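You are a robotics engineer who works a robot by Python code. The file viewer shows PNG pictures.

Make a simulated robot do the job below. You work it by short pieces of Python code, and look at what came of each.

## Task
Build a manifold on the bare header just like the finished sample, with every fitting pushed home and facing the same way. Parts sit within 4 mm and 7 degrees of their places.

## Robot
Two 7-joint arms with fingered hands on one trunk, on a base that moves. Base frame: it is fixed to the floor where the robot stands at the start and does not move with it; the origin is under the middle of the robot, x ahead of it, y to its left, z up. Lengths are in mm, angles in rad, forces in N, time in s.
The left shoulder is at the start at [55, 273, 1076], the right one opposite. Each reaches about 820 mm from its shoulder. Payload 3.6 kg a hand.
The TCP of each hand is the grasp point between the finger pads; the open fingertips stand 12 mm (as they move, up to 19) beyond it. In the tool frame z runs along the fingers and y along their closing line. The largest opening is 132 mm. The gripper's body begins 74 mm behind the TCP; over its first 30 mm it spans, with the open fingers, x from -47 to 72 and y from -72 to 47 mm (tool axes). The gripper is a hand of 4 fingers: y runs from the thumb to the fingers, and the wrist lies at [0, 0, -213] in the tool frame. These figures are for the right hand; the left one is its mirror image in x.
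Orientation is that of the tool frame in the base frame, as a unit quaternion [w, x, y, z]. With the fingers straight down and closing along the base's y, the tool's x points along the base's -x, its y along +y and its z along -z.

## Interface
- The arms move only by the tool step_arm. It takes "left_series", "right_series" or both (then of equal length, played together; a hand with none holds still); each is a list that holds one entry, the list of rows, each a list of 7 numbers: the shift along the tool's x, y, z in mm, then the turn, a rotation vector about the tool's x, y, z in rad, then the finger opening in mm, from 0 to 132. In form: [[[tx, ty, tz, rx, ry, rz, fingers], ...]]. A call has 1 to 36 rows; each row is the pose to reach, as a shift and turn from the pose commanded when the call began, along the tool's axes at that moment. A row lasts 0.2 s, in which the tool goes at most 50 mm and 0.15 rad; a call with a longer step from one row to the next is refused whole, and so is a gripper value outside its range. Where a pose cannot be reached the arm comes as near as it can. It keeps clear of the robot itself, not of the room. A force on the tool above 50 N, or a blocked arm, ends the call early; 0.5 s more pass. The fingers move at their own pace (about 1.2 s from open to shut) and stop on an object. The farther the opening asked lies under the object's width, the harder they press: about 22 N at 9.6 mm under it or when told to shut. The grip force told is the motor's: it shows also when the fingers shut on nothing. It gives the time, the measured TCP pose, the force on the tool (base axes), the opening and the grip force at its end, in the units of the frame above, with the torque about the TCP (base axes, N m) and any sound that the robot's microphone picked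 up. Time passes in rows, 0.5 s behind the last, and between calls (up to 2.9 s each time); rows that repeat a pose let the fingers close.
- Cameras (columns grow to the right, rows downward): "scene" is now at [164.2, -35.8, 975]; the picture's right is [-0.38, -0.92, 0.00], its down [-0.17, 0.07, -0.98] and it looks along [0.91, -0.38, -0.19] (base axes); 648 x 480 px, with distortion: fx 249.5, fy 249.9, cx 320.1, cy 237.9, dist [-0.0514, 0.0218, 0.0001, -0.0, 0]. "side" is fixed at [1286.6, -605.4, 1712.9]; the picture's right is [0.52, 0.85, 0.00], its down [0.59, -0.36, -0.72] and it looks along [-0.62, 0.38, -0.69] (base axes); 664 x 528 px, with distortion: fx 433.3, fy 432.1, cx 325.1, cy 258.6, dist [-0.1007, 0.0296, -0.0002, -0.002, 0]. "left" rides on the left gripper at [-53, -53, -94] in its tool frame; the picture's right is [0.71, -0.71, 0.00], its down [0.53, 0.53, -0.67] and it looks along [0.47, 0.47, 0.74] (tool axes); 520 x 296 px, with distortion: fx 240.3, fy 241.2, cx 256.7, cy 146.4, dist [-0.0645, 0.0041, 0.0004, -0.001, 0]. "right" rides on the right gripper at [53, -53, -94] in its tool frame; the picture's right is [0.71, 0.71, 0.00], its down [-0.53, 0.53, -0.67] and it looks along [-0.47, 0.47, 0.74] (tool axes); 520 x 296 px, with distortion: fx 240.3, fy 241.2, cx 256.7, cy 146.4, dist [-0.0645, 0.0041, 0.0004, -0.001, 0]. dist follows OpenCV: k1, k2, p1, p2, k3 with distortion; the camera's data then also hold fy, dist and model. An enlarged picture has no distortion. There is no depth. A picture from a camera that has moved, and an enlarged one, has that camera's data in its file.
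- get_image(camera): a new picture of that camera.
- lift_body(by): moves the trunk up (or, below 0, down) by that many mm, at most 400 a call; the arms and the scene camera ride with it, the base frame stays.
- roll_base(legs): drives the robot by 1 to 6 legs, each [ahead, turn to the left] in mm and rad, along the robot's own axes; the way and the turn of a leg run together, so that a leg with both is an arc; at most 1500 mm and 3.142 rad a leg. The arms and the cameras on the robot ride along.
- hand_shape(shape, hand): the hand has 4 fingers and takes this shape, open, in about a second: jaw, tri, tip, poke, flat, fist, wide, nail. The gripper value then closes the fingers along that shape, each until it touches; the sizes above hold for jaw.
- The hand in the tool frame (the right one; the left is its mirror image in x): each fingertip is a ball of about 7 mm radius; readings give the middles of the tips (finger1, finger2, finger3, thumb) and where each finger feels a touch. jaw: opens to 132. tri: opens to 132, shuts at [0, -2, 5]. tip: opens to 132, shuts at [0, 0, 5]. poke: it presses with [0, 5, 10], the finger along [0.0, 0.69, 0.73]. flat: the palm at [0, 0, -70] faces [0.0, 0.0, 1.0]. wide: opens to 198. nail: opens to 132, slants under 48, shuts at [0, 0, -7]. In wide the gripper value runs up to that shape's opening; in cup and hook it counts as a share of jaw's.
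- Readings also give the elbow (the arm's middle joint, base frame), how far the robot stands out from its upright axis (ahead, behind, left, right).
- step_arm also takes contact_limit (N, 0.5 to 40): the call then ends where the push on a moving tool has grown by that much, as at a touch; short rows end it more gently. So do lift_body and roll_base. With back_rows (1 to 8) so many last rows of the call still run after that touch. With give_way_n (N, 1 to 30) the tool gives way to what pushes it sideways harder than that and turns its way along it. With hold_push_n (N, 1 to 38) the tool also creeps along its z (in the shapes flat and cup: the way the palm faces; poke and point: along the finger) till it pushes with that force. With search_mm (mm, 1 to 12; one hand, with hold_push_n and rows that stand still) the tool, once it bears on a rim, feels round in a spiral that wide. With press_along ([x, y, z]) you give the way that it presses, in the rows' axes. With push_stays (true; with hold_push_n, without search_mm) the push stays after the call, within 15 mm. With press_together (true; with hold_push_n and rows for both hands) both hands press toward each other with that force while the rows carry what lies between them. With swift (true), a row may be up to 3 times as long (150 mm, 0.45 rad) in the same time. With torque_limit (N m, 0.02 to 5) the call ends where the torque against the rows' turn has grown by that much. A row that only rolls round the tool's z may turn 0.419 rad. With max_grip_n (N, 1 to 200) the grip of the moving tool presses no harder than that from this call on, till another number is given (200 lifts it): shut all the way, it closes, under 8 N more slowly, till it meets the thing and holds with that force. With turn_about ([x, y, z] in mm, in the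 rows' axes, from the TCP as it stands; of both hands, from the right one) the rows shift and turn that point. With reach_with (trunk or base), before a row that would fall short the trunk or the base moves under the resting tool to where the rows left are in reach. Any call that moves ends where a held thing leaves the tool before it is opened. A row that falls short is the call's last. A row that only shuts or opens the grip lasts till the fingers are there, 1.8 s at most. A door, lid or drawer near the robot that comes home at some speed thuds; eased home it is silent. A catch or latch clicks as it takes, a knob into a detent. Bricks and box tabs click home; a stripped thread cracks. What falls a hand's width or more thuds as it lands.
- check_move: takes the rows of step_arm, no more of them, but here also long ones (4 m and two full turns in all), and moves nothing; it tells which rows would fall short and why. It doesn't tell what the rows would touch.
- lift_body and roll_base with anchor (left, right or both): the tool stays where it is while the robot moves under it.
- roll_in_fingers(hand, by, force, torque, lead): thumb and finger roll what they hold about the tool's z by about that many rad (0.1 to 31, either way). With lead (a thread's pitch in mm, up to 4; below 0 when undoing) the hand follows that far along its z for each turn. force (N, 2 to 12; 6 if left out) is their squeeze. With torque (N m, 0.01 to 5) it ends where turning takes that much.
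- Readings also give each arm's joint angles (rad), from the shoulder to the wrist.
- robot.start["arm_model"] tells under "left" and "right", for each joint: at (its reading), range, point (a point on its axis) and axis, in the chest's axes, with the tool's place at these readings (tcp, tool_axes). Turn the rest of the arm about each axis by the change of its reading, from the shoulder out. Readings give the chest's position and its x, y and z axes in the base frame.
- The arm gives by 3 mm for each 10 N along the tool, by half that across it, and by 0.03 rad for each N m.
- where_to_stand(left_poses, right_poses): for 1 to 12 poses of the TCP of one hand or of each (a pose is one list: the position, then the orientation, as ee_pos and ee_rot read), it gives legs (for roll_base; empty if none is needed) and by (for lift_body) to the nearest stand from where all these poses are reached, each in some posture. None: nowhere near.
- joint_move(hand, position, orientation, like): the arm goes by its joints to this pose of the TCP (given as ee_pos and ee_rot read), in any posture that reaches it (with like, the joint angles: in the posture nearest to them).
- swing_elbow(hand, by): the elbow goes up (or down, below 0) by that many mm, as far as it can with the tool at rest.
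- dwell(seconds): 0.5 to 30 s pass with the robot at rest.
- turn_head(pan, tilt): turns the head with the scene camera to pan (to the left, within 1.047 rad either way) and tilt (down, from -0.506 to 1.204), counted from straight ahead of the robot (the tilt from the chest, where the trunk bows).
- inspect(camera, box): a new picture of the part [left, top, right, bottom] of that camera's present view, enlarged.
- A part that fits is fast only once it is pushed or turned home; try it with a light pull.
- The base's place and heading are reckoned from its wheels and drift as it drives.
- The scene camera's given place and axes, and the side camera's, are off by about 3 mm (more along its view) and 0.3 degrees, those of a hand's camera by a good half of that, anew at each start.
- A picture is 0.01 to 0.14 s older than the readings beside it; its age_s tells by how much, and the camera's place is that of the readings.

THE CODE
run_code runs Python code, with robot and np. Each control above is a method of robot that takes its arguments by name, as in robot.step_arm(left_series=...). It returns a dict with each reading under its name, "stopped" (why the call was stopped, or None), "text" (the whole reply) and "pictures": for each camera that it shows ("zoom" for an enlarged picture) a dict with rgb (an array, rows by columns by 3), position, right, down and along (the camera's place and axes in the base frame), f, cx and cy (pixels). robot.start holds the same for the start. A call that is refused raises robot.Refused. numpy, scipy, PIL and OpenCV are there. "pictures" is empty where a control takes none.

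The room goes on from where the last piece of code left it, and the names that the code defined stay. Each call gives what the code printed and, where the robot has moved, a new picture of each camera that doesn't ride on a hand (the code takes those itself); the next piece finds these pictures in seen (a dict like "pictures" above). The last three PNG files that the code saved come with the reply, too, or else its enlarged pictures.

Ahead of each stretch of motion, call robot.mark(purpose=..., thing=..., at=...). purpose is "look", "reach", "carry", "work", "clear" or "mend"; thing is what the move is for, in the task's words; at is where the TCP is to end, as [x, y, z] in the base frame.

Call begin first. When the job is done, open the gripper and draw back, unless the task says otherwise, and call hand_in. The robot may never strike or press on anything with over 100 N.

Request:
begin()

```text
The code runs in /workdir/runs/start0.
time: 0.0
left_ee_pos: [418.2, -6.6, 1159.3]
left_ee_rot: [0.0, 0.0, 1.0, 0.0]
left_force: [-0.1, 0.3, 0.1]
left_ft_torque: [0.0, 0.02, 0.01]
left_finger_gap: 132.0
left_grip_force: 0.1
left_shape: jaw
left_fingertips: [[-72.9, 0.8, 5.1], [0.1, 73.0, 5.7], [72.4, 0.2, 4.8], [0.1, -73.2, 5.2]]
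left_joint angles: [2.171, 0.426, -1.052, 1.07, -1.18, 2.011, -0.291]
left_elbow: [319.4, 231.0, 1241.3]
right_ee_pos: [320.5, -360.7, 1183.7]
right_ee_rot: [-0.001, 0.0, 1.0, 0.001]
right_force: [0.8, -0.2, 0.6]
right_ft_torque: [0.01, -0.01, 0.03]
right_finger_gap: 132.0
right_grip_force: 0.1
right_shape: jaw
right_fingertips: [[71.4, -0.3, 4.8], [-0.3, 71.8, 4.9], [-72.5, 0.3, 5.0], [0.3, -73.5, 5.3]]
right_joint angles: [2.662, 1.587, -1.833, 1.772, 2.307, -2.011, -0.806]
right_elbow: [122.4, -519.9, 1258.0]
trunk travel left (down, up): [-325.0, 351.0]
robot x, y, heading: [0.1, -3.0, 0.005]
stands out: [500.0, 251.0, 341.0, 596.0]
chest position: [17.6, -0.4, 1047.7]
chest axes: [[0.9969, 0.0, -0.0787], [0.0, 1.0, 0.0], [0.0787, 0.0, 0.9969]]
head pan, tilt: [-0.394, 0.188]
at 0 s; pictures: scene, side
```

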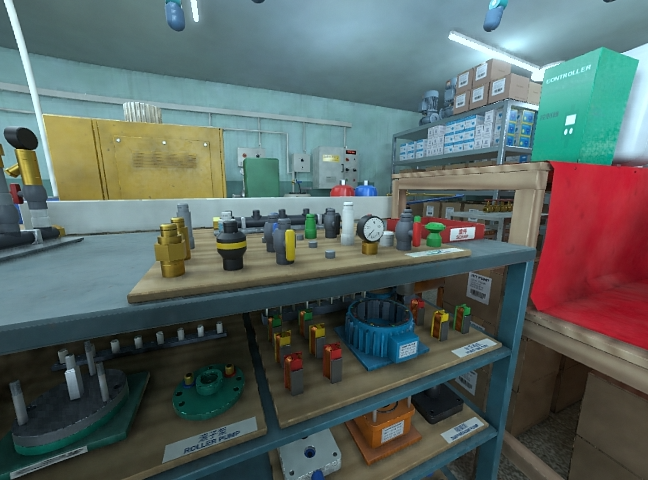

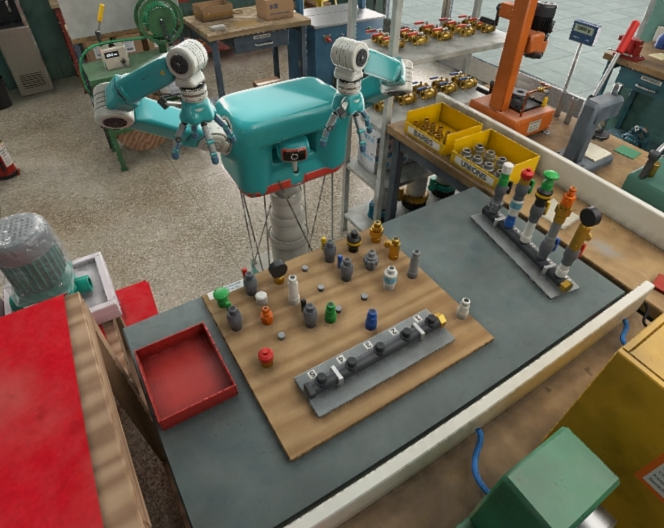

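```python
from PIL import Image
import cv2, json
print(robot.start.keys())
print(robot.start['text'])
print(robot.start['arm_model'])
def save(p,name):
    Image.fromarray(p['rgb']).save(name)
def meta(p): return {k:v for k,v in p.items() if k!='rgb'}
r=robot.inspect(camera='side',box=[460,140,620,310]); z1=r['pictures']['zoom']; save(z1,'a.png'); print(meta(z1), z1['rgb'].shape)
r=robot.inspect(camera='side',box=[200,205,360,380]); z2=r['pictures']['zoom']; save(z2,'b.png')
r=robot.inspect(camera='side',box=[320,205,480,380]); z3=r['pictures']['zoom']; save(z3,'c.png')
```

```text
dict_keys(['stopped', 'text', 'time', 'left_ee_pos', 'left_ee_rot', 'left_force', 'left_ft_torque', 'left_finger_gap', 'left_grip_force', 'left_shape', 'left_fingertips', 'left_joint angles', 'left_elbow', 'right_ee_pos', 'right_ee_rot', 'right_force', 'right_ft_torque', 'right_finger_gap', 'right_grip_force', 'right_shape', 'right_fingertips', 'right_joint angles', 'right_elbow', 'trunk travel left (down, up)', 'robot x, y, heading', 'stands out', 'chest position', 'chest axes', 'head pan, tilt', 'pictures', 'arm_model'])
time: 0.0
left_ee_pos: [418.2, -6.6, 1159.3]
left_ee_rot: [0.0, 0.0, 1.0, 0.0]
left_force: [-0.1, 0.3, 0.1]
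left_ft_torque: [0.0, 0.02, 0.01]
left_finger_gap: 132.0
left_grip_force: 0.1
left_shape: jaw
left_fingertips: [[-72.9, 0.8, 5.1], [0.1, 73.0, 5.7], [72.4, 0.2, 4.8], [0.1, -73.2, 5.2]]
left_joint angles: [2.171, 0.426, -1.052, 1.07, -1.18, 2.011, -0.291]
left_elbow: [319.4, 231.0, 1241.3]
right_ee_pos: [320.5, -360.7, 1183.7]
right_ee_rot: [-0.001, 0.0, 1.0, 0.001]
right_force: [0.8, -0.2, 0.6]
right_ft_torque: [0.01, -0.01, 0.03]
right_finger_gap: 132.0
right_grip_force: 0.1
right_shape: jaw
right_fingertips: [[71.4, -0.3, 4.8], [-0.3, 71.8, 4.9], [-72.5, 0.3, 5.0], [0.3, -73.5, 5.3]]
right_joint angles: [2.662, 1.587, -1.833, 1.772, 2.307, -2.011, -0.806]
right_elbow: [122.4, -519.9, 1258.0]
trunk travel left (down, up): [-325.0, 351.0]
robot x, y, heading: [0.1, -3.0, 0.005]
stands out: [500.0, 251.0, 341.0, 596.0]
chest position: [17.6, -0.4, 1047.7]
chest axes: [[0.9969, 0.0, -0.0787], [0.0, 1.0, 0.0], [0.0787, 0.0, 0.9969]]
head pan, tilt: [-0.394, 0.188]
{'left': {'at': [2.17171, 0.42516, -1.05331, 1.06971, -1.17932, 2.01079, -0.29182], 'range': [[-1.15192, 2.96706], [-0.40143, 2.56563], [-2.56563, 2.56563], [0.03491, 2.51327], [-2.86234, 2.86234], [-2.00713, 2.00713], [-3.00197, 3.00197]], 'point': [[19.0, 214.6, 1.4], [35.6, 273.4, 31.5], [112.2, 269.0, 85.2], [285.2, 230.8, 216.1], [329.6, 163.2, 269.1], [373.9, -6.5, 356.3], [378.2, -6.5, 301.4]], 'axis': [[0.0002, -0.9554, -0.2955], [-0.566, -0.2437, 0.7875], [-0.8179, 0.0465, -0.5735], [0.5429, -0.2675, -0.7961], [-0.2259, 0.8665, -0.4452], [0.9548, 0.2876, 0.0753], [-0.0786, 0.0001, 0.9969]], 'slides': [False, False, False, False, False, False, False], 'tcp': [390.6, -6.5, 144.0], 'tool_axes': [[-0.9969, 0.0001, -0.0786], [0.0001, 1.0, -0.0001], [0.0786, -0.0001, -0.9969]]}, 'right': {'at': [2.6625, 1.58581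, -1.83242, 1.77151, 2.30767, -2.01114, -0.80669], 'range': [[-1.15192, 2.96706], [-0.40143, 2.56563], [-2.56563, 2.56563], [0.03491, 2.51327], [-2.86234, 2.86234], [-2.00713, 2.00713], [-3.00197, 3.00197]], 'point': [[19.0, -214.5, 1.5], [28.3, -271.3, 37.7], [40.4, -350.3, 86.6], [87.7, -520.7, 217.9], [152.1, -484.4, 280.1], [273.1, -361.8, 373.4], [277.4, -361.8, 318.6]], 'axis': [[-0.0002, -0.9553, 0.2956], [0.8878, -0.1363, -0.4397], [0.1292, -0.843, 0.5221], [-0.7433, 0.2662, 0.6138], [0.6175, 0.626, 0.4763], [0.6901, -0.7217, 0.0539], [0.0783, 0.0004, -0.9969]], 'slides': [False, False, False, False, False, False, False], 'tcp': [289.7, -361.7, 161.2], 'tool_axes': [[-0.9969, -0.0004, -0.0783], [-0.0004, 1.0, 0.0004], [0.0783, 0.0004, -0.9969]]}}
{'position': array([1286.6, -605.4, 1712.9]), 'right': array([0.5221, 0.8529, 0.    ]), 'down': array([ 0.5885, -0.3603, -0.7238]), 'along': array([-0.6173,  0.3779, -0.6901]), 'f': 1262.6, 'cx': -321.2, 'cy': 365.4, 'age_s': 0.036} (524, 664, 3)
at 0 s; pictures: a.png, b.png, c.png
```

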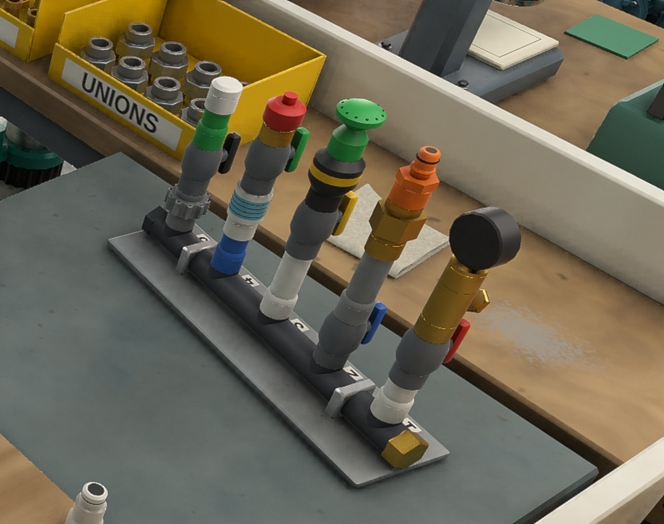

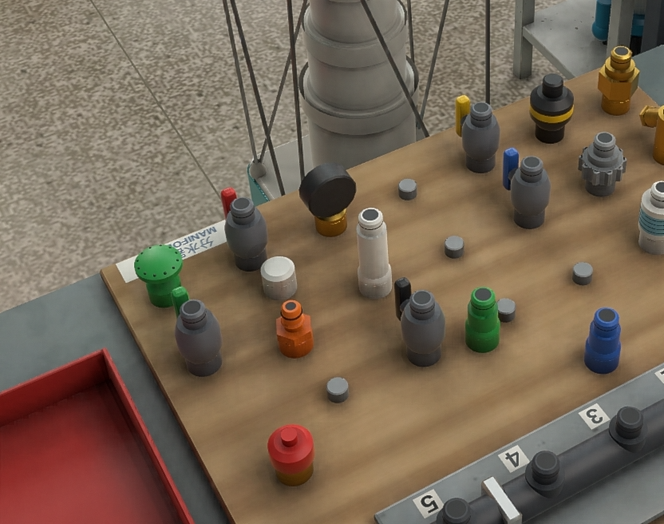

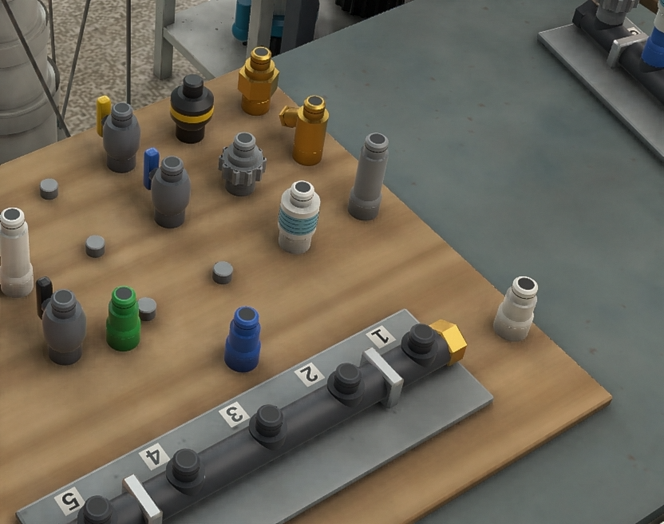

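```python
def zoom(cam,box,name=None):
    r=robot.inspect(camera=cam,box=box); z=r['pictures']['zoom']
    if name: save(z,name)
    return z
zs1=zoom('side',[470,152,580,240],'a.png')
zs2=zoom('side',[510,175,620,305],'b.png')
zs3=zoom('scene',[0,110,130,270],'c.png')
```

```text
at 0 s; pictures: a.png, b.png, c.png
```

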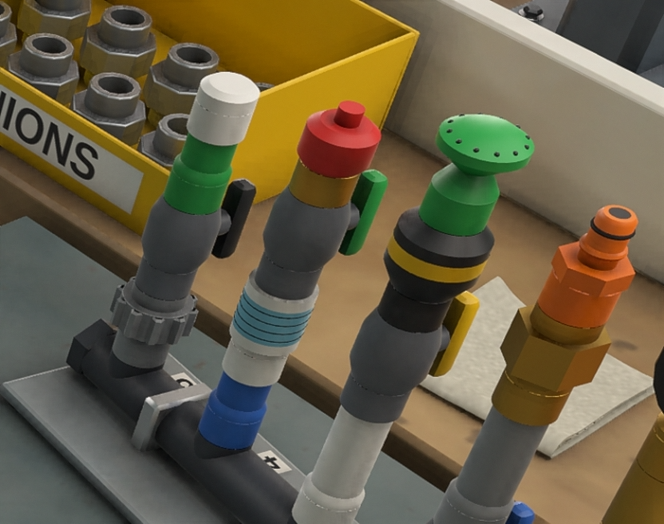

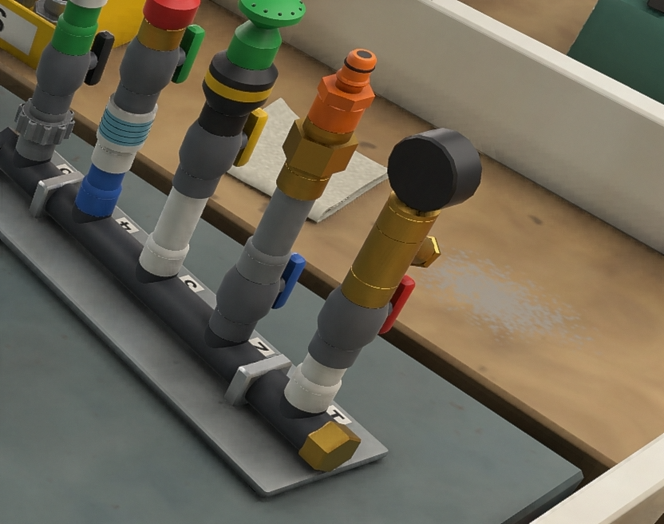

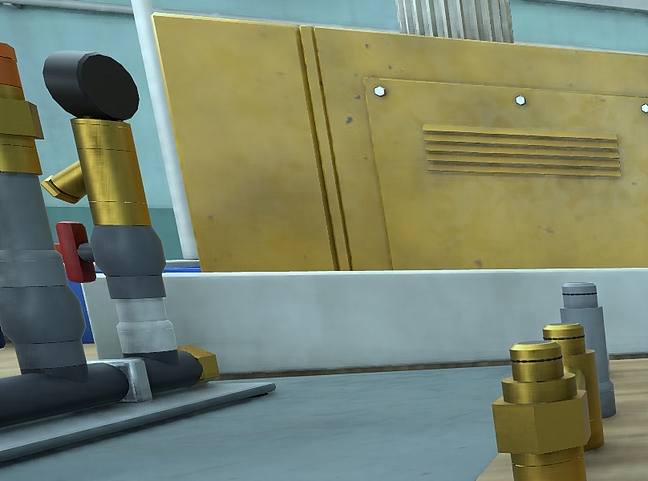

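```python
zc1=zoom('scene',[140,190,260,290],'a.png')
zc2=zoom('scene',[240,185,360,280],'b.png')
zc3=zoom('scene',[335,185,455,275],'c.png')
print(meta(zc1))
```

```text
{'position': array([164.2, -35.8, 975. ]), 'right': array([-3.839e-01, -9.234e-01,  3.000e-04]), 'down': array([-0.1739,  0.072 , -0.9821]), 'along': array([ 0.9068, -0.3771, -0.1882]), 'f': 1174.4, 'cx': 899.5, 'cy': 230.5, 'age_s': 0.028}
at 0 s; pictures: a.png, b.png, c.png
```

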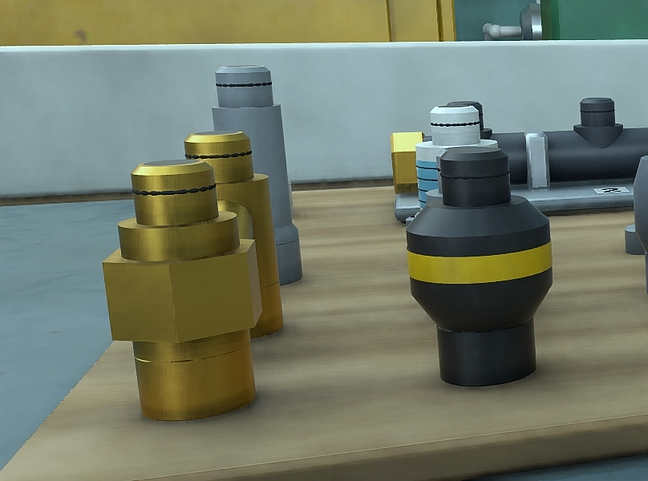

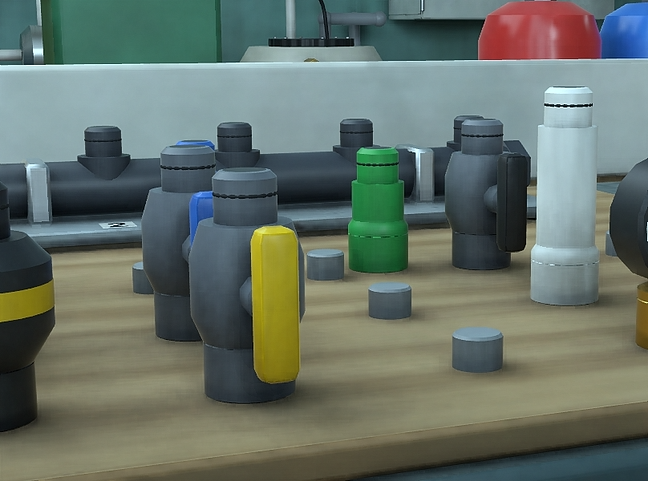

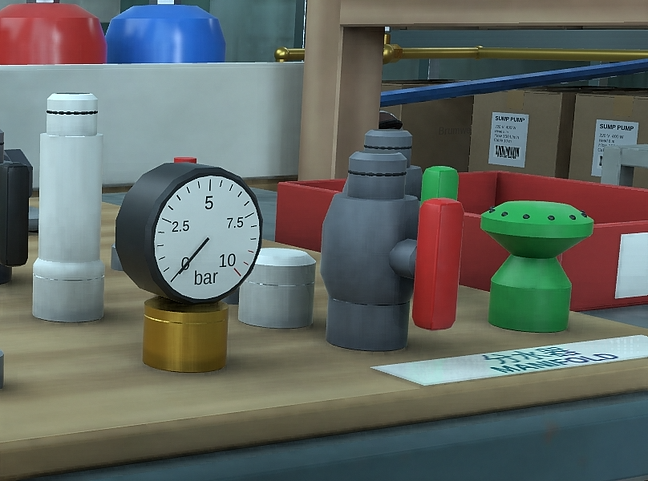

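```python
def img(cam,name=None):
    r=robot.get_image(camera=cam); p=r['pictures'][cam]
    if name: save(p,name)
    return p
L0=img('left'); R0=img('right'); S0=img('scene'); D0=img('side')
for p,n in ((L0,'a.png'),(R0,'b.png')):
    Image.fromarray(p['rgb']).resize((1040,592),Image.LANCZOS).save(n)
for p in (L0,R0,S0,D0): print(meta(p))
```

```text
{'position': array([ 472.2,  -60.9, 1251.9]), 'right': array([-0.7069, -0.7074,  0.0011]), 'down': array([-0.5257,  0.5264,  0.6682]), 'along': array([-0.4732,  0.4718, -0.7439]), 'f': 240.3, 'cx': 256.7, 'cy': 146.4, 'fy': 241.2, 'dist': array([-0.0645,  0.0041,  0.0004, -0.001 ,  0.    ]), 'model': 'radial', 'age_s': 0.015}
{'position': array([ 266.5, -413.4, 1276.8]), 'right': array([-0.7072,  0.707 ,  0.0028]), 'down': array([0.528 , 0.5255, 0.6671]), 'along': array([ 0.4701,  0.4733, -0.7449]), 'f': 240.3, 'cx': 256.7, 'cy': 146.4, 'fy': 241.2, 'dist': array([-0.0645,  0.0041,  0.0004, -0.001 ,  0.    ]), 'model': 'radial', 'age_s': 0.024}
{'position': array([164.2, -35.8, 975. ]), 'right': array([-3.839e-01, -9.234e-01,  3.000e-04]), 'down': array([-0.1739,  0.072 , -0.9821]), 'along': array([ 0.9068, -0.3771, -0.1882]), 'f': 249.5, 'cx': 320.1, 'cy': 237.9, 'fy': 249.9, 'dist': array([-0.0514,  0.0218,  0.0001, -0.    ,  0.    ]), 'model': 'radial', 'age_s': 0.028}
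{'position': array([1286.6, -605.4, 1712.9]), 'right': array([0.5221, 0.8529, 0.    ]), 'down': array([ 0.5885, -0.3603, -0.7238]), 'along': array([-0.6173,  0.3779, -0.6901]), 'f': 433.3, 'cx': 325.1, 'cy': 258.6, 'fy': 432.1, 'dist': array([-0.1007,  0.0296, -0.0002, -0.002 ,  0.    ]), 'model': 'radial', 'age_s': 0.036}
at 0 s; pictures: a.png, b.png
```

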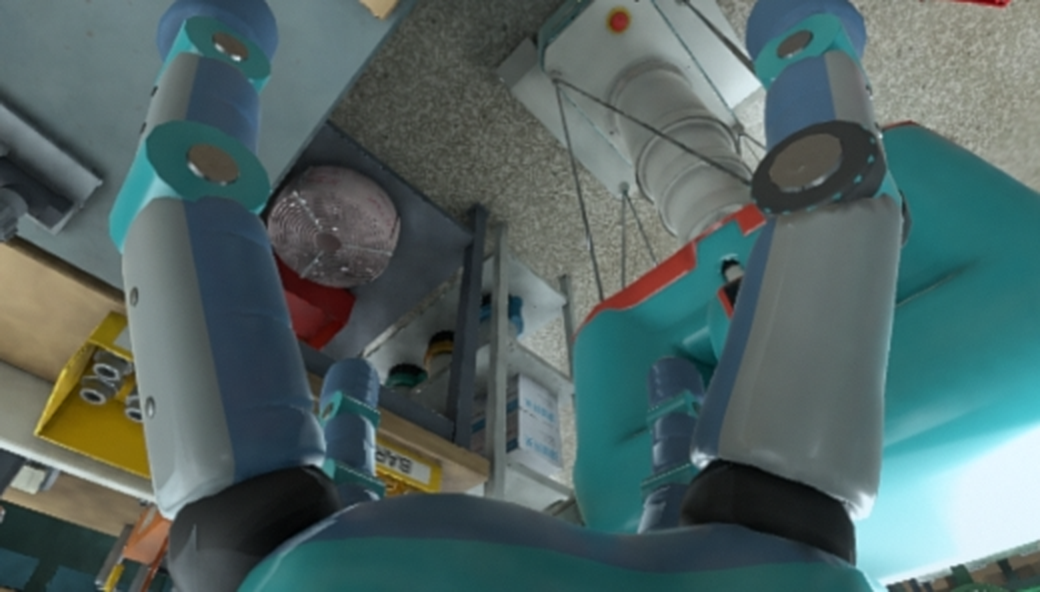

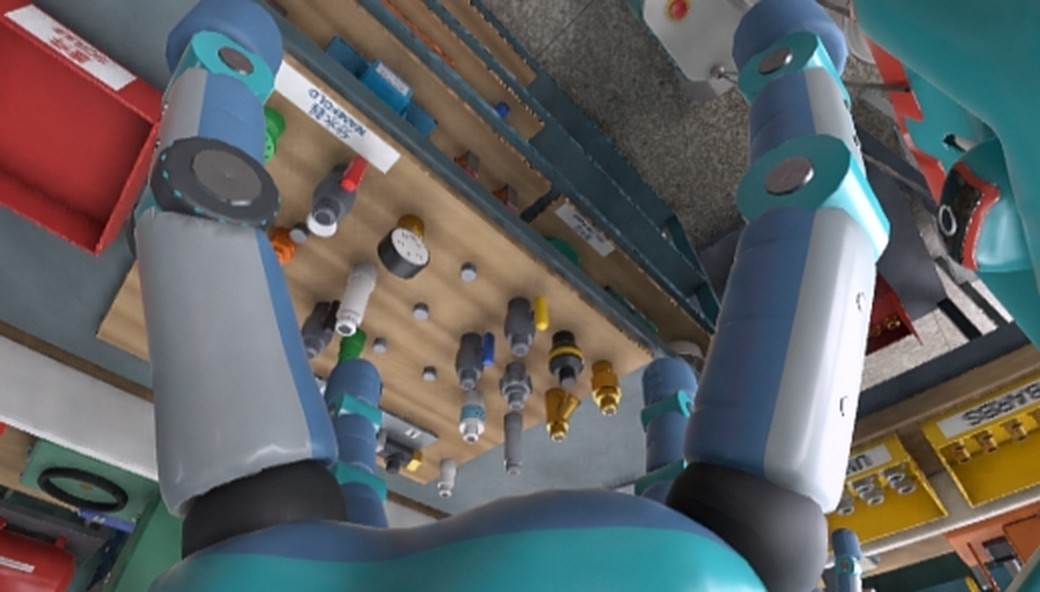

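```python
from scipy.spatial.transform import Rotation as Rot
from scipy.optimize import least_squares
def ray(p,u,v):
    fx=p['f']; fy=p.get('fy',fx)
    if 'dist' in p and p['dist'] is not None:
        K=np.array([[fx,0,p['cx']],[0,fy,p['cy']],[0,0,1.]])
        x,y=cv2.undistortPointsIter(np.array([[[u,v]]],float),K,np.array(p['dist'],float),None,None,(3,50,1e-9))[0,0]
    else:
        x=(u-p['cx'])/fx; y=(v-p['cy'])/fy
    d=np.array(p['right'])*x+np.array(p['down'])*y+np.array(p['along'])
    return np.array(p['position'],float), d/np.linalg.norm(d)
def proj(p,X):
    X=np.atleast_2d(np.array(X,float))-np.array(p['position'])
    z=X@np.array(p['along']); x=X@np.array(p['right'])/z; y=X@np.array(p['down'])/z
    if 'dist' in p and p['dist'] is not None:
        k1,k2,p1,p2,k3=p['dist']; r2=x*x+y*y; s=1+k1*r2+k2*r2*r2+k3*r2**3
        x,y=x*s+2*p1*x*y+p2*(r2+2*x*x), y*s+p1*(r2+2*y*y)+2*p2*x*y
    return np.stack([x*p['f']+p['cx'], y*p.get('fy',p['f'])+p['cy']],1)
def tri(obs):
    A=np.zeros((3,3)); b=np.zeros(3); rs=[]
    for p,u,v in obs:
        o,d=ray(p,u,v); M=np.eye(3)-np.outer(d,d); A+=M; b+=M@o; rs.append((o,M))
    X=np.linalg.solve(A,b)
    return X,[round(float(np.linalg.norm(M@(X-o))),1) for o,M in rs]
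def onz(p,u,v,z):
    o,d=ray(p,u,v); return o+d*(z-o[2])/d[2]
obs={
'v_red':[(z2,242,204),(zc3,377,155)],
'v_green':[(z2,198,306),(zc3,388,132)],
'riser_w':[(z2,371,215),(zc3,72,95),(zc2,568,88)],
'v_black':[(z2,422,298),(zc2,482,121)],
'short_g':[(z2,483,295),(zc2,377,149)],
'short_b':[(z2,606,315),(zc2,195,142)],
'v_yellow':[(z2,481,109),(zc2,244,171)],
'v_blue':[(z2,532,163),(zc2,187,148)],
'reg':[(z2,553,80),(zc1,474,149)],
'hex':[(z2,620,52),(zc1,173,164)],
'cap':[(z2,279,268),(zc3,277,255)],
'rose':[(z2,159,259),(zc3,537,205)],
'vent':[(z2,289,435),(zc3,185,158)],
'ystr':[(z3,314,101),(zc1,218,134)],
'filter':[(z3,302,187),(zc1,455,108)],
'riser_g':[(z3,376,140),(zc1,243,68)],
'h1':[(z3,421,333),(zc1,465,103)],
'h2':[(z3,347,372),(zc1,597,99),(zc2,102,128)],
'h3':[(z3,269,413),(zc2,234,124)],
'h4':[(z3,186,458),(zc2,356,121)],
'h5':[(z3,97,505),(zc2,468,117)],
}
P0={}
for k,o in obs.items():
    X,e=tri(o); P0[k]=X; print(k,X.round(1),e)
```

```text
v_red [ 536.8 -369.1  932.1] [2.1, 2.1]
v_green [ 620.4 -446.5  931.7] [0.4, 0.4]
riser_w [ 620.7 -289.1  950.5] [1.2, 0.6, 0.7]
v_black [ 705.6 -290.4  931.4] [0.8, 0.8]
short_g [ 719.  -241.9  918.7] [0.4, 0.4]
short_b [ 788.1 -169.9  918.9] [0.4, 0.4]
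v_yellow [ 537.2 -130.9  932. ] [0.1, 0.1]
v_blue [ 621.9 -131.   931.8] [0.4, 0.4]
reg [538.6 -52.1 932.8] [0.6, 0.6]
hex [538.1  26.6 932.7] [1.1, 1.1]
cap [ 581.4 -361.2  888.8] [1.2, 1.2]
rose [ 538.2 -449.3  909.8] [1.7, 1.7]
vent [ 753.  -432.   909.3] [1.4, 1.4]
ystr [622.8  26.6 932.7] [1.4, 1.4]
filter [706.8 -52.6 932.1] [1.2, 1.2]
riser_g [708.3  26.4 950.8] [1.1, 1.1]
h1 [877.6 -64.3 920.7] [0.4, 0.4]
h2 [ 876.5 -138.   920.4] [0.0, 0.2, 0.2]
h3 [ 875.6 -212.   920.4] [0.0, 0.0]
h4 [ 875.5 -286.5  920. ] [0.3, 0.3]
h5 [ 875.3 -360.9  920.4] [1.3, 1.3]
at 0 s; pictures: none, as the robot has not moved
```

```python
def Rtool(yaw=0.):
    # fingers down; yaw 0: hand camera on the robot's side (-x), fingers on the diagonals
    R=np.array([[-1,1,0],[1,1,0],[0,0,-np.sqrt(2)]]).T/np.sqrt(2)
    return Rot.from_euler('z',yaw).as_matrix()@R
def q_of(R):
    x,y,z,w=Rot.from_matrix(R).as_quat(); return [float(w),float(x),float(y),float(z)]
def R_of(q): return Rot.from_quat([q[1],q[2],q[3],q[0]]).as_matrix()
print(np.linalg.det(Rtool()))
# board / bench
for nm,o in {'board_fl':[(zc1,0,478),(D0,384,224)],'riserbase':[(zc2,565,293),(z2,375,284)],'peg':[(zc2,477,334),(z2,407,185)],'peg2':[(zc2,390,286),(z2,454,243)],'peg3':[(zc2,325,252),(z2,506,306)]}.items():
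    print(nm,tri(o))
for nm,uv in {'bench FR':(123,327),'bench FL':(473,187),'bench BL':(628,291),'board FR':(203,296),'board BR':(291,458),'board BL':(494,338)}.items():
    print(nm,onz(D0,*uv,853).round(0), onz(D0,*uv,866).round(0))
print('scene bench corner',onz(S0,535,248,853),onz(S0,0,327,853))
q=q_of(Rtool())
poses=[[538,27,915]+q,[538,-449,895]+q,[538,-449,1000]+q,[538,27,1000]+q,[877,-64,930]+q,[877,-64,1140]+q,[876,-361,930]+q,[876,-361,1120]+q,[877,27,900]+q,[753,-432,895]+q]
r=robot.where_to_stand(right_poses=poses); print(r['text'] if isinstance(r,dict) else r)
```

```text
0.9999999999999999
board_fl (array([502.68493167,  75.27035336, 868.91246785]), [13.9, 13.9])
riserbase (array([ 621.05259375, -290.52627545,  864.75203987]), [1.1, 1.1])
peg (array([ 536.56346429, -210.27917487,  873.66384019]), [1.0, 1.0])
peg2 (array([ 622.16314606, -211.20841106,  873.72628128]), [0.5, 0.5])
peg3 (array([ 707.22966072, -211.31866645,  873.5050492 ]), [0.1, 0.1])
bench FR [ 466. -698.  853.] [ 478. -696.  866.]
bench FL [477. 506. 853.] [489. 489. 866.]
bench BL [1072.  520.  853.] [1075.  503.  866.]
board FR [ 471. -486.  853.] [ 484. -488.  866.]
board BR [ 969. -489.  853.] [ 973. -491.  866.]
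board BL [975.  71. 853.] [980.  61. 866.]
scene bench corner [ 462.88842659 -671.53310652  853.        ] [465.09757473 156.07542334 853.        ]
legs: [[0.0, -0.785], [318.2, 0.0], [0.0, 2.356]]
by: 0.0
at 0 s; pictures: scene, side
```

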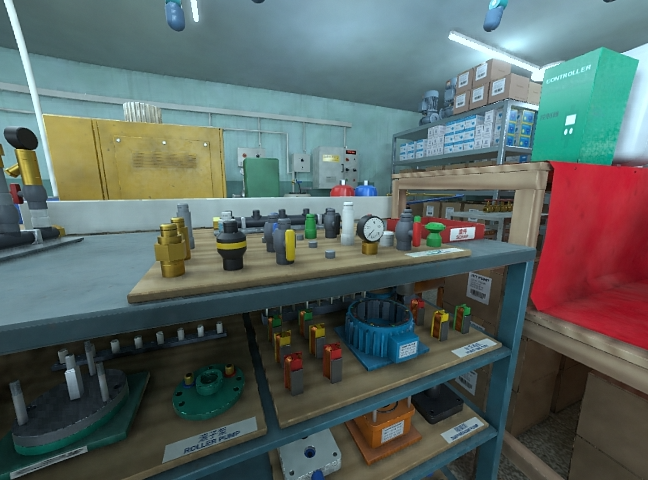

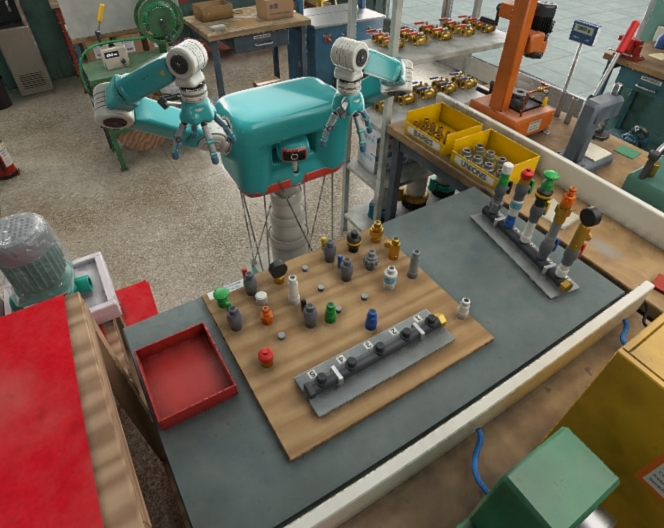

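```python
AM=robot.start['arm_model']
def fk(hand,q):
    m=AM[hand]; R=np.eye(3); t=np.zeros(3); pts=[]
    for i in range(7):
        a=np.array(m['axis'][i]); a=a/np.linalg.norm(a); p=np.array(m['point'][i])
        Ri=Rot.from_rotvec(a*(q[i]-m['at'][i])).as_matrix()
        pts.append(R@p+t)
        t=R@(p-Ri@p)+t; R=R@Ri
    return R@np.array(m['tcp'])+t, R@np.array(m['tool_axes']).T, pts
def ik(hand,pos,Rt,cpos,cR,q0=None,n=6):
    m=AM[hand]; lo,hi=np.array(m['range']).T
    pc=cR.T@(np.array(pos)-cpos); Rc=cR.T@Rt
    best=None; rng=np.random.default_rng(0)
    for k in range(n):
        s=np.clip(np.array(q0 if q0 is not None else m['at'])+(rng.normal(size=7)*0.5 if k else 0),lo+0.03,hi-0.03)
        def f(q):
            p,R,_=fk(hand,q); return np.r_[p-pc,200*Rot.from_matrix(R@Rc.T).as_rotvec(),0.3*(q-s)]
        r=least_squares(f,s,bounds=(lo+0.02,hi-0.02),max_nfev=60)
        e=np.linalg.norm(r.fun[:6])
        if best is None or e<best[0]: best=(e,r.x)
        if e<0.5: break
    return best
cpos=np.array(robot.start['chest position']); cR=np.array(robot.start['chest axes']).T
for h in ('right',):
    pts=np.array(AM[h]['point']); print(np.linalg.norm(np.diff(pts,axis=0),axis=1))
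zl=zoom('left',[230,0,410,130],'a.png'); zr=zoom('right',[300,0,420,90],'b.png')
import time; t0=time.time()
for dx in (100,150,200):
  for dy in (0,):
    for dz in (100,200,300):
        es=[ik('right',p[:3],Rtool(),cpos+[dx,dy,dz],cR,n=2)[0] for p in poses]
        print(dx,dy,dz,np.round(es,0))
print(time.time()-t0)
```

```text
[ 67.99389678  93.69429011 220.25698627  96.61205929 195.89959163
  54.96844549]
100 0 100 [  0.   0.   0.   0. 102. 116.  83.  95. 126.  10.]
100 0 200 [  0.   0.   0.   0. 112. 104.  92.  84. 139.  22.]
100 0 300 [  0.   0.   0.   0. 132. 102. 112.  84. 164.  45.]
150 0 100 [ 0.  0.  0.  0. 69. 84. 49. 62. 93.  0.]
150 0 200 [  0.   0.   0.   0.  77.  71.  57.  50. 106.   0.]
150 0 300 [  0.   0.   0.   0.  97.  68.  76.  49. 130.  13.]
200 0 100 [ 0.  0.  0.  0. 36. 53. 14. 29. 61.  0.]
200 0 200 [ 0.  0.  0.  0. 44. 39. 23. 17. 73.  0.]
200 0 300 [ 0.  0.  0.  0. 64. 35. 42. 15. 97.  0.]
58.65455508232117
at 0 s; pictures: a.png, b.png
```

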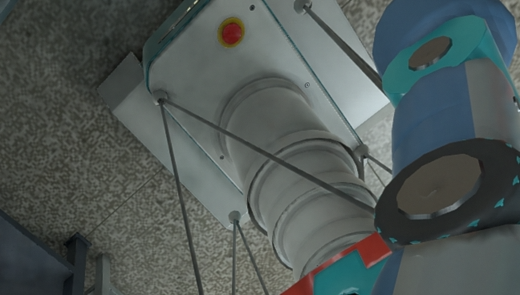

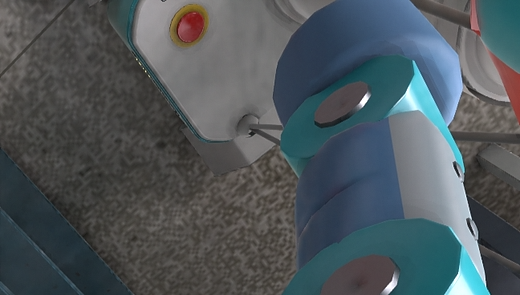

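```python
print('button',tri([(zl,232,33),(zr,188,25)]))
for z in (100,200,300):
    print(z,'L',[onz(zl,u,v,z).round(0)[:2] for u,v in ((143,50),(98,88),(130,52),(245,228),(160,95),(180,5))])
    print(z,'R',[onz(zr,u,v,z).round(0)[:2] for u,v in ((183,130),(213,173),(128,45),(195,135),(247,125))])
print(robot.check_move(right_series=[[[-400,200,0,0,0,0,132]]])['text'])
for ps in ([poses[4],poses[6]],[poses[4],poses[5],poses[6],poses[7]],[poses[0],poses[1],poses[4],poses[6]]):
    print(robot.where_to_stand(right_poses=ps)['text'])
print(robot.where_to_stand(right_poses=[poses[6]],left_poses=[[877,-64,930,0,0,1,0]])['text'])
zb=zoom('side',[220,160,350,290],'a.png')
```

```text
button (array([176.73887324, -53.87576112, 243.37784876]), [1.5, 1.5])
100 L [array([239.,  92.]), array([253., 209.]), array([255., 113.]), array([-247.,  187.]), array([150., 125.]), array([246., -12.])]
100 R [array([245., 115.]), array([246., 206.]), array([238., -42.]), array([235., 135.]), array([171., 179.])]
200 L [array([259.,  79.]), array([272., 185.]), array([274.,  98.]), array([-184.,  166.]), array([178., 109.]), array([265., -16.])]
200 R [array([247.,  70.]), array([248., 154.]), array([240., -74.]), array([238.,  88.]), array([179., 128.])]
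300 L [array([279.,  65.]), array([291., 162.]), array([293.,  83.]), array([-122.,  144.]), array([206.,  93.]), array([285., -20.])]
300 R [array([248.,  25.]), array([250., 101.]), array([ 242., -105.]), array([241.,  41.]), array([187.,  78.])]
right hand would fall short: row 1 (row 1: joint 6 at its end (1 is at the shoulder); short by 174.0 mm and 0.0 rad; no clear posture reaches the last pose from here; it does with the base 200.0 mm ahead and 0.0 to the left and the trunk moved by 150.0; with reach_with the robot looks for a place from which the rows are in reach)
right fingertips at the last pose, as now bent (base frame): [[647.0, -162.0, 1180.0], [719.0, -90.0, 1180.0], [791.0, -162.0, 1180.0], [719.0, -235.0, 1180.0]]
legs: [[0.0, -0.588], [270.4, 0.0], [0.0, 2.159]]
by: 0.0
legs: [[0.0, -0.588], [270.4, 0.0], [0.0, 2.159]]
by: 100.0
legs: [[0.0, -0.785], [318.2, 0.0], [0.0, 2.356]]
by: 0.0
legs: None
by: None
at 0 s; pictures: scene, side, a.png
```

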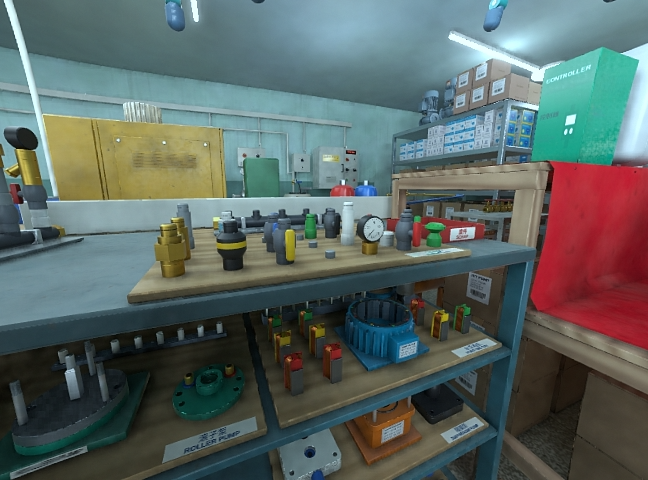

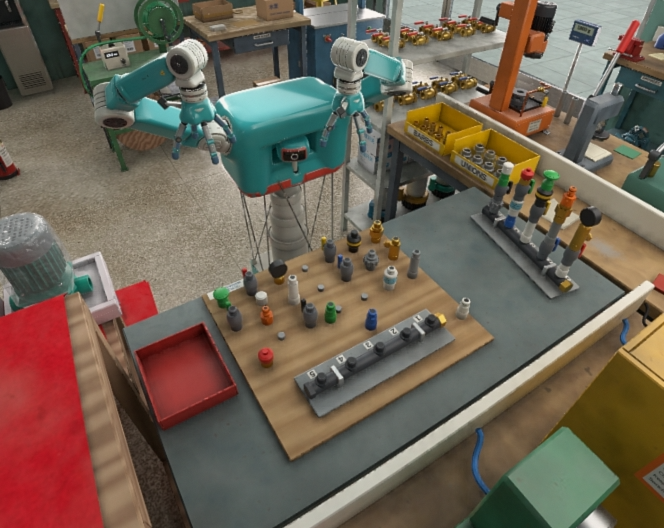

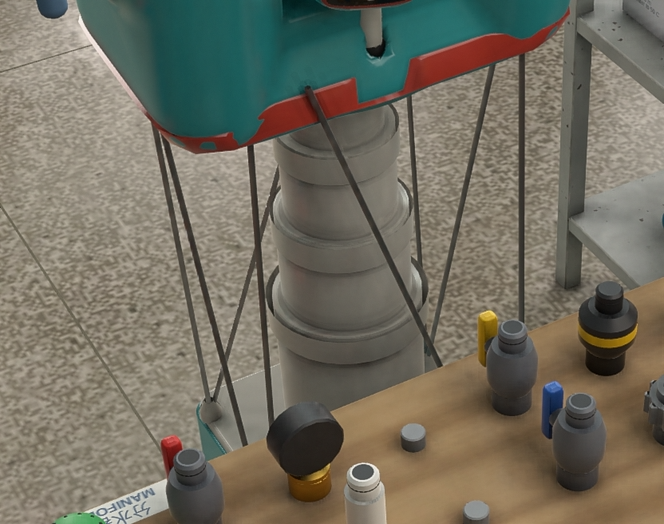

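```python
from PIL import ImageDraw
P0['gauge']=onz(z2,331,224,865); P0['short_w']=onz(z3,525,285,918.7); P0['orange']=onz(z2,291,305,912); P0['union']=onz(z2,605,139,920)
for k in ('gauge','short_w','orange','union'): print(k,P0[k].round(1))
def zoom_at(cam,ref,X,half):
    # enlarged picture round the 3D point X; half = half height in px
    u,v=proj(ref,X)[0]; H,W=ref['rgb'].shape[:2]; a=W/H
    box=[u-half*a,v-half,u+half*a,v+half]
    dx=max(0,-box[0])-max(0,box[2]-W); dy=max(0,-box[1])-max(0,box[3]-H)
    box=[box[0]+dx,box[1]+dy,box[2]+dx,box[3]+dy]
    return zoom(cam,[int(round(b)) for b in box])
def rect(p,xy,z0,z1,w=30,s=6,grid=True,label=''):
    xy=np.array(xy[:2],float); d=xy-np.array(p['position'])[:2]; d/=np.linalg.norm(d); e=np.array([d[1],-d[0],0])
    us=np.arange(-w,w,1/s)+.5/s; zs=np.arange(z1,z0,-1/s)-.5/s
    U,Z=np.meshgrid(us,zs)
    X=np.stack([xy[0]+U*e[0],xy[1]+U*e[1],Z],-1).reshape(-1,3)
    uv=proj(p,X).astype(np.float32).reshape(U.shape+(2,))
    im=Image.fromarray(cv2.remap(p['rgb'],uv[...,0],uv[...,1],cv2.INTER_CUBIC))
    dr=ImageDraw.Draw(im)
    if grid:
        for z in range(int(np.ceil(z0/5)*5),int(z1)+1,5):
            y=(z1-z)*s; dr.line([0,y,10 if z%10 else 18,y],fill=(255,255,0)); 
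            if z%10==0: dr.text((20,y-5),str(z),fill=(255,255,0))
        for u in range(-25,26,5):
            x=(u+w)*s; dr.line([x,0,x,8 if u%10 else 16],fill=(255,255,0)); dr.line([x,im.size[1]-(8 if u%10 else 16),x,im.size[1]],fill=(255,255,0))
    dr.text((w*2*s-70,20),label,fill=(255,0,255))
    return im
def sheet(ims,name,cols):
    w=max(i.size[0] for i in ims); h=max(i.size[1] for i in ims); rows=(len(ims)+cols-1)//cols
    S=Image.new('RGB',(w*cols,h*rows))
    for k,i in enumerate(ims): S.paste(i,((k%cols)*w,(k//cols)*h))
    S.save(name)
names=['hex','reg','v_yellow','v_red','gauge','rose','riser_w','short_g','v_black','cap','h3','v_blue']
ZS={k:zoom_at('scene',S0,[P0[k][0],P0[k][1],905],40) for k in P0}
ZD={k:zoom_at('side',D0,[P0[k][0],P0[k][1],900],44) for k in P0}
ims=[rect(ZS[k],P0[k],855,955,label=k) for k in names]
sheet(ims[:4],'a.png',4); sheet(ims[4:8],'b.png',4); sheet(ims[8:],'c.png',4)
```

```text
gauge [ 536.2 -291.4  865. ]
short_w [883.1  44.3 918.7]
orange [ 641.7 -377.9  912. ]
union [620.2 -48.8 920. ]
at 0 s; pictures: a.png, b.png, c.png
```

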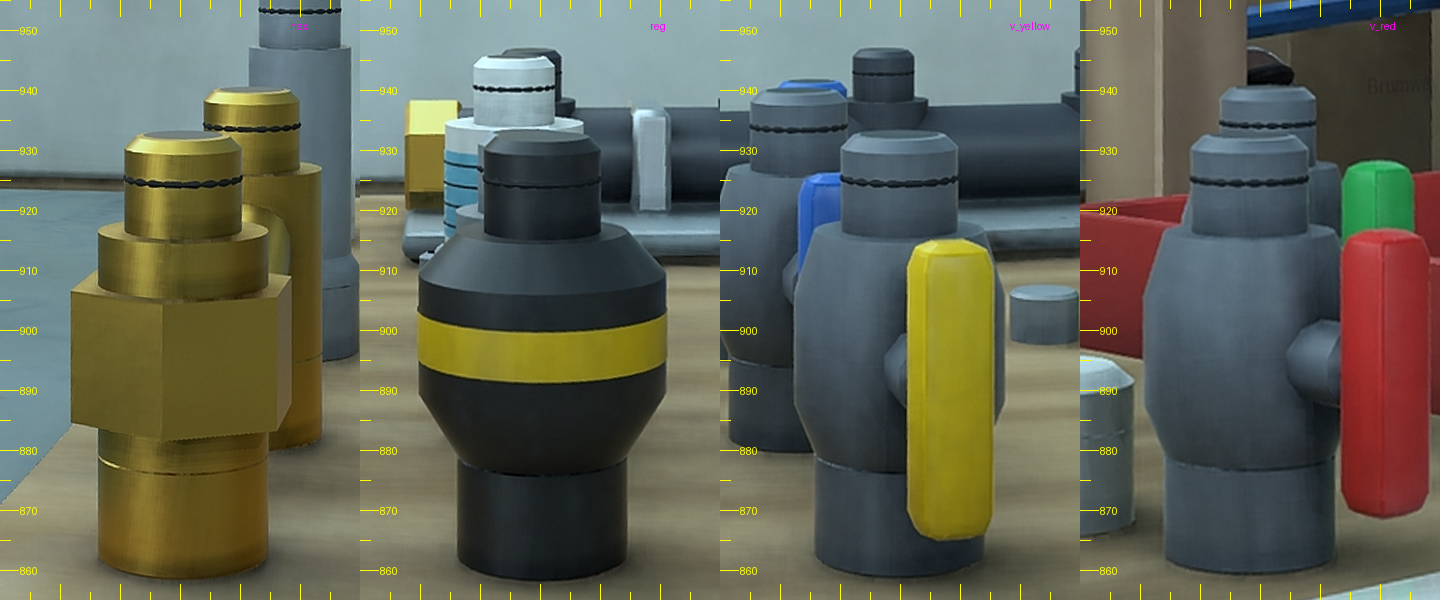

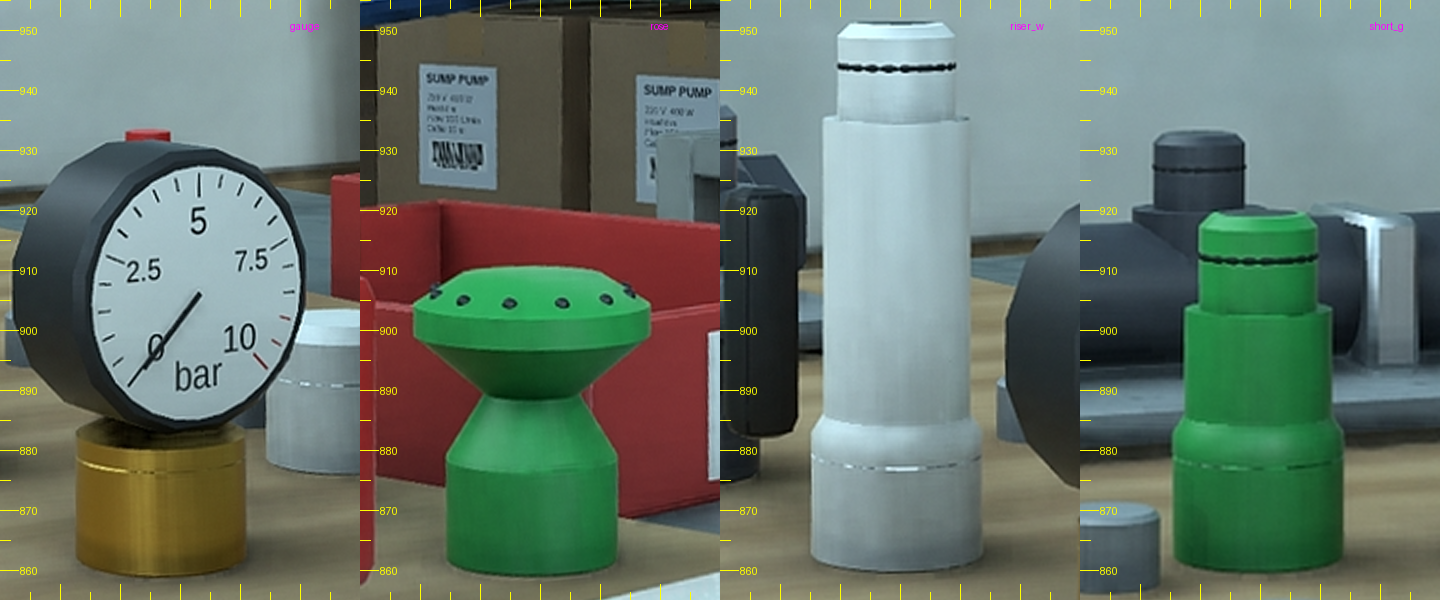

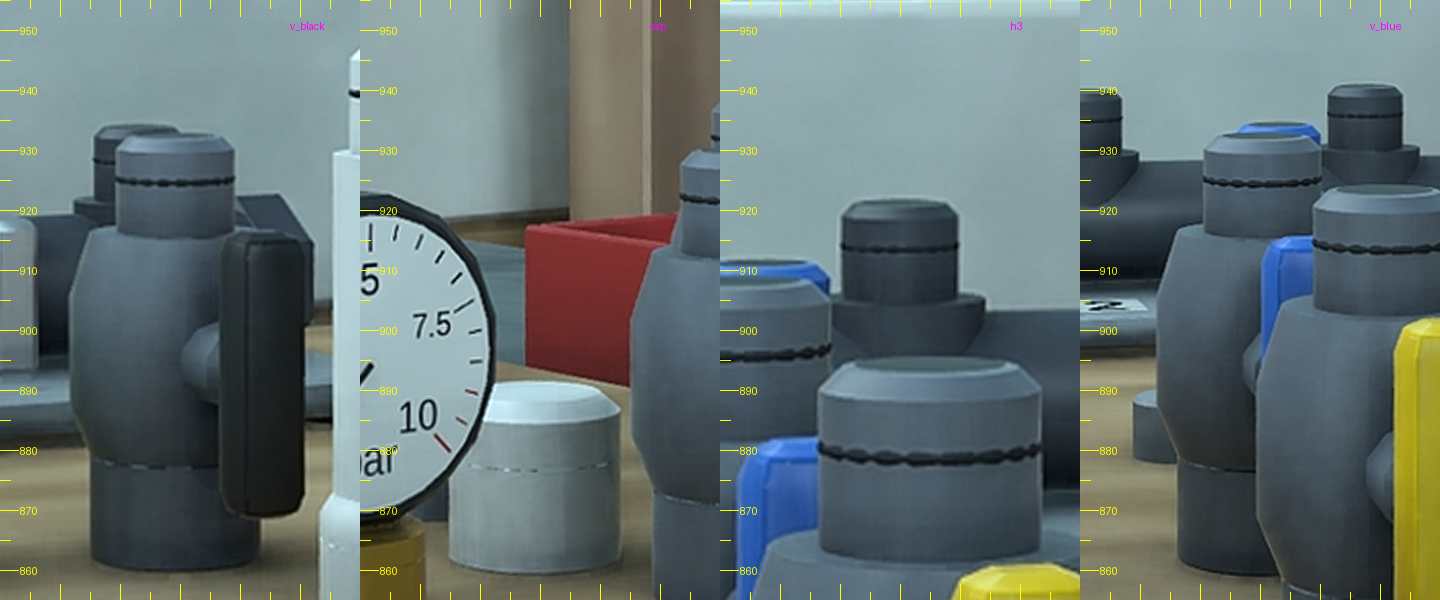

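```python
zh=zoom('side',[150,80,260,170],'a.png')
ims=[rect(ZD[k],P0[k],850,950,label=k) for k in ('union','filter','ystr','orange','vent','short_w','short_b','riser_g')]
sheet(ims[:4],'b.png',4); sheet(ims[4:],'c.png',4)
```

```text
at 0 s; pictures: a.png, b.png, c.png
```

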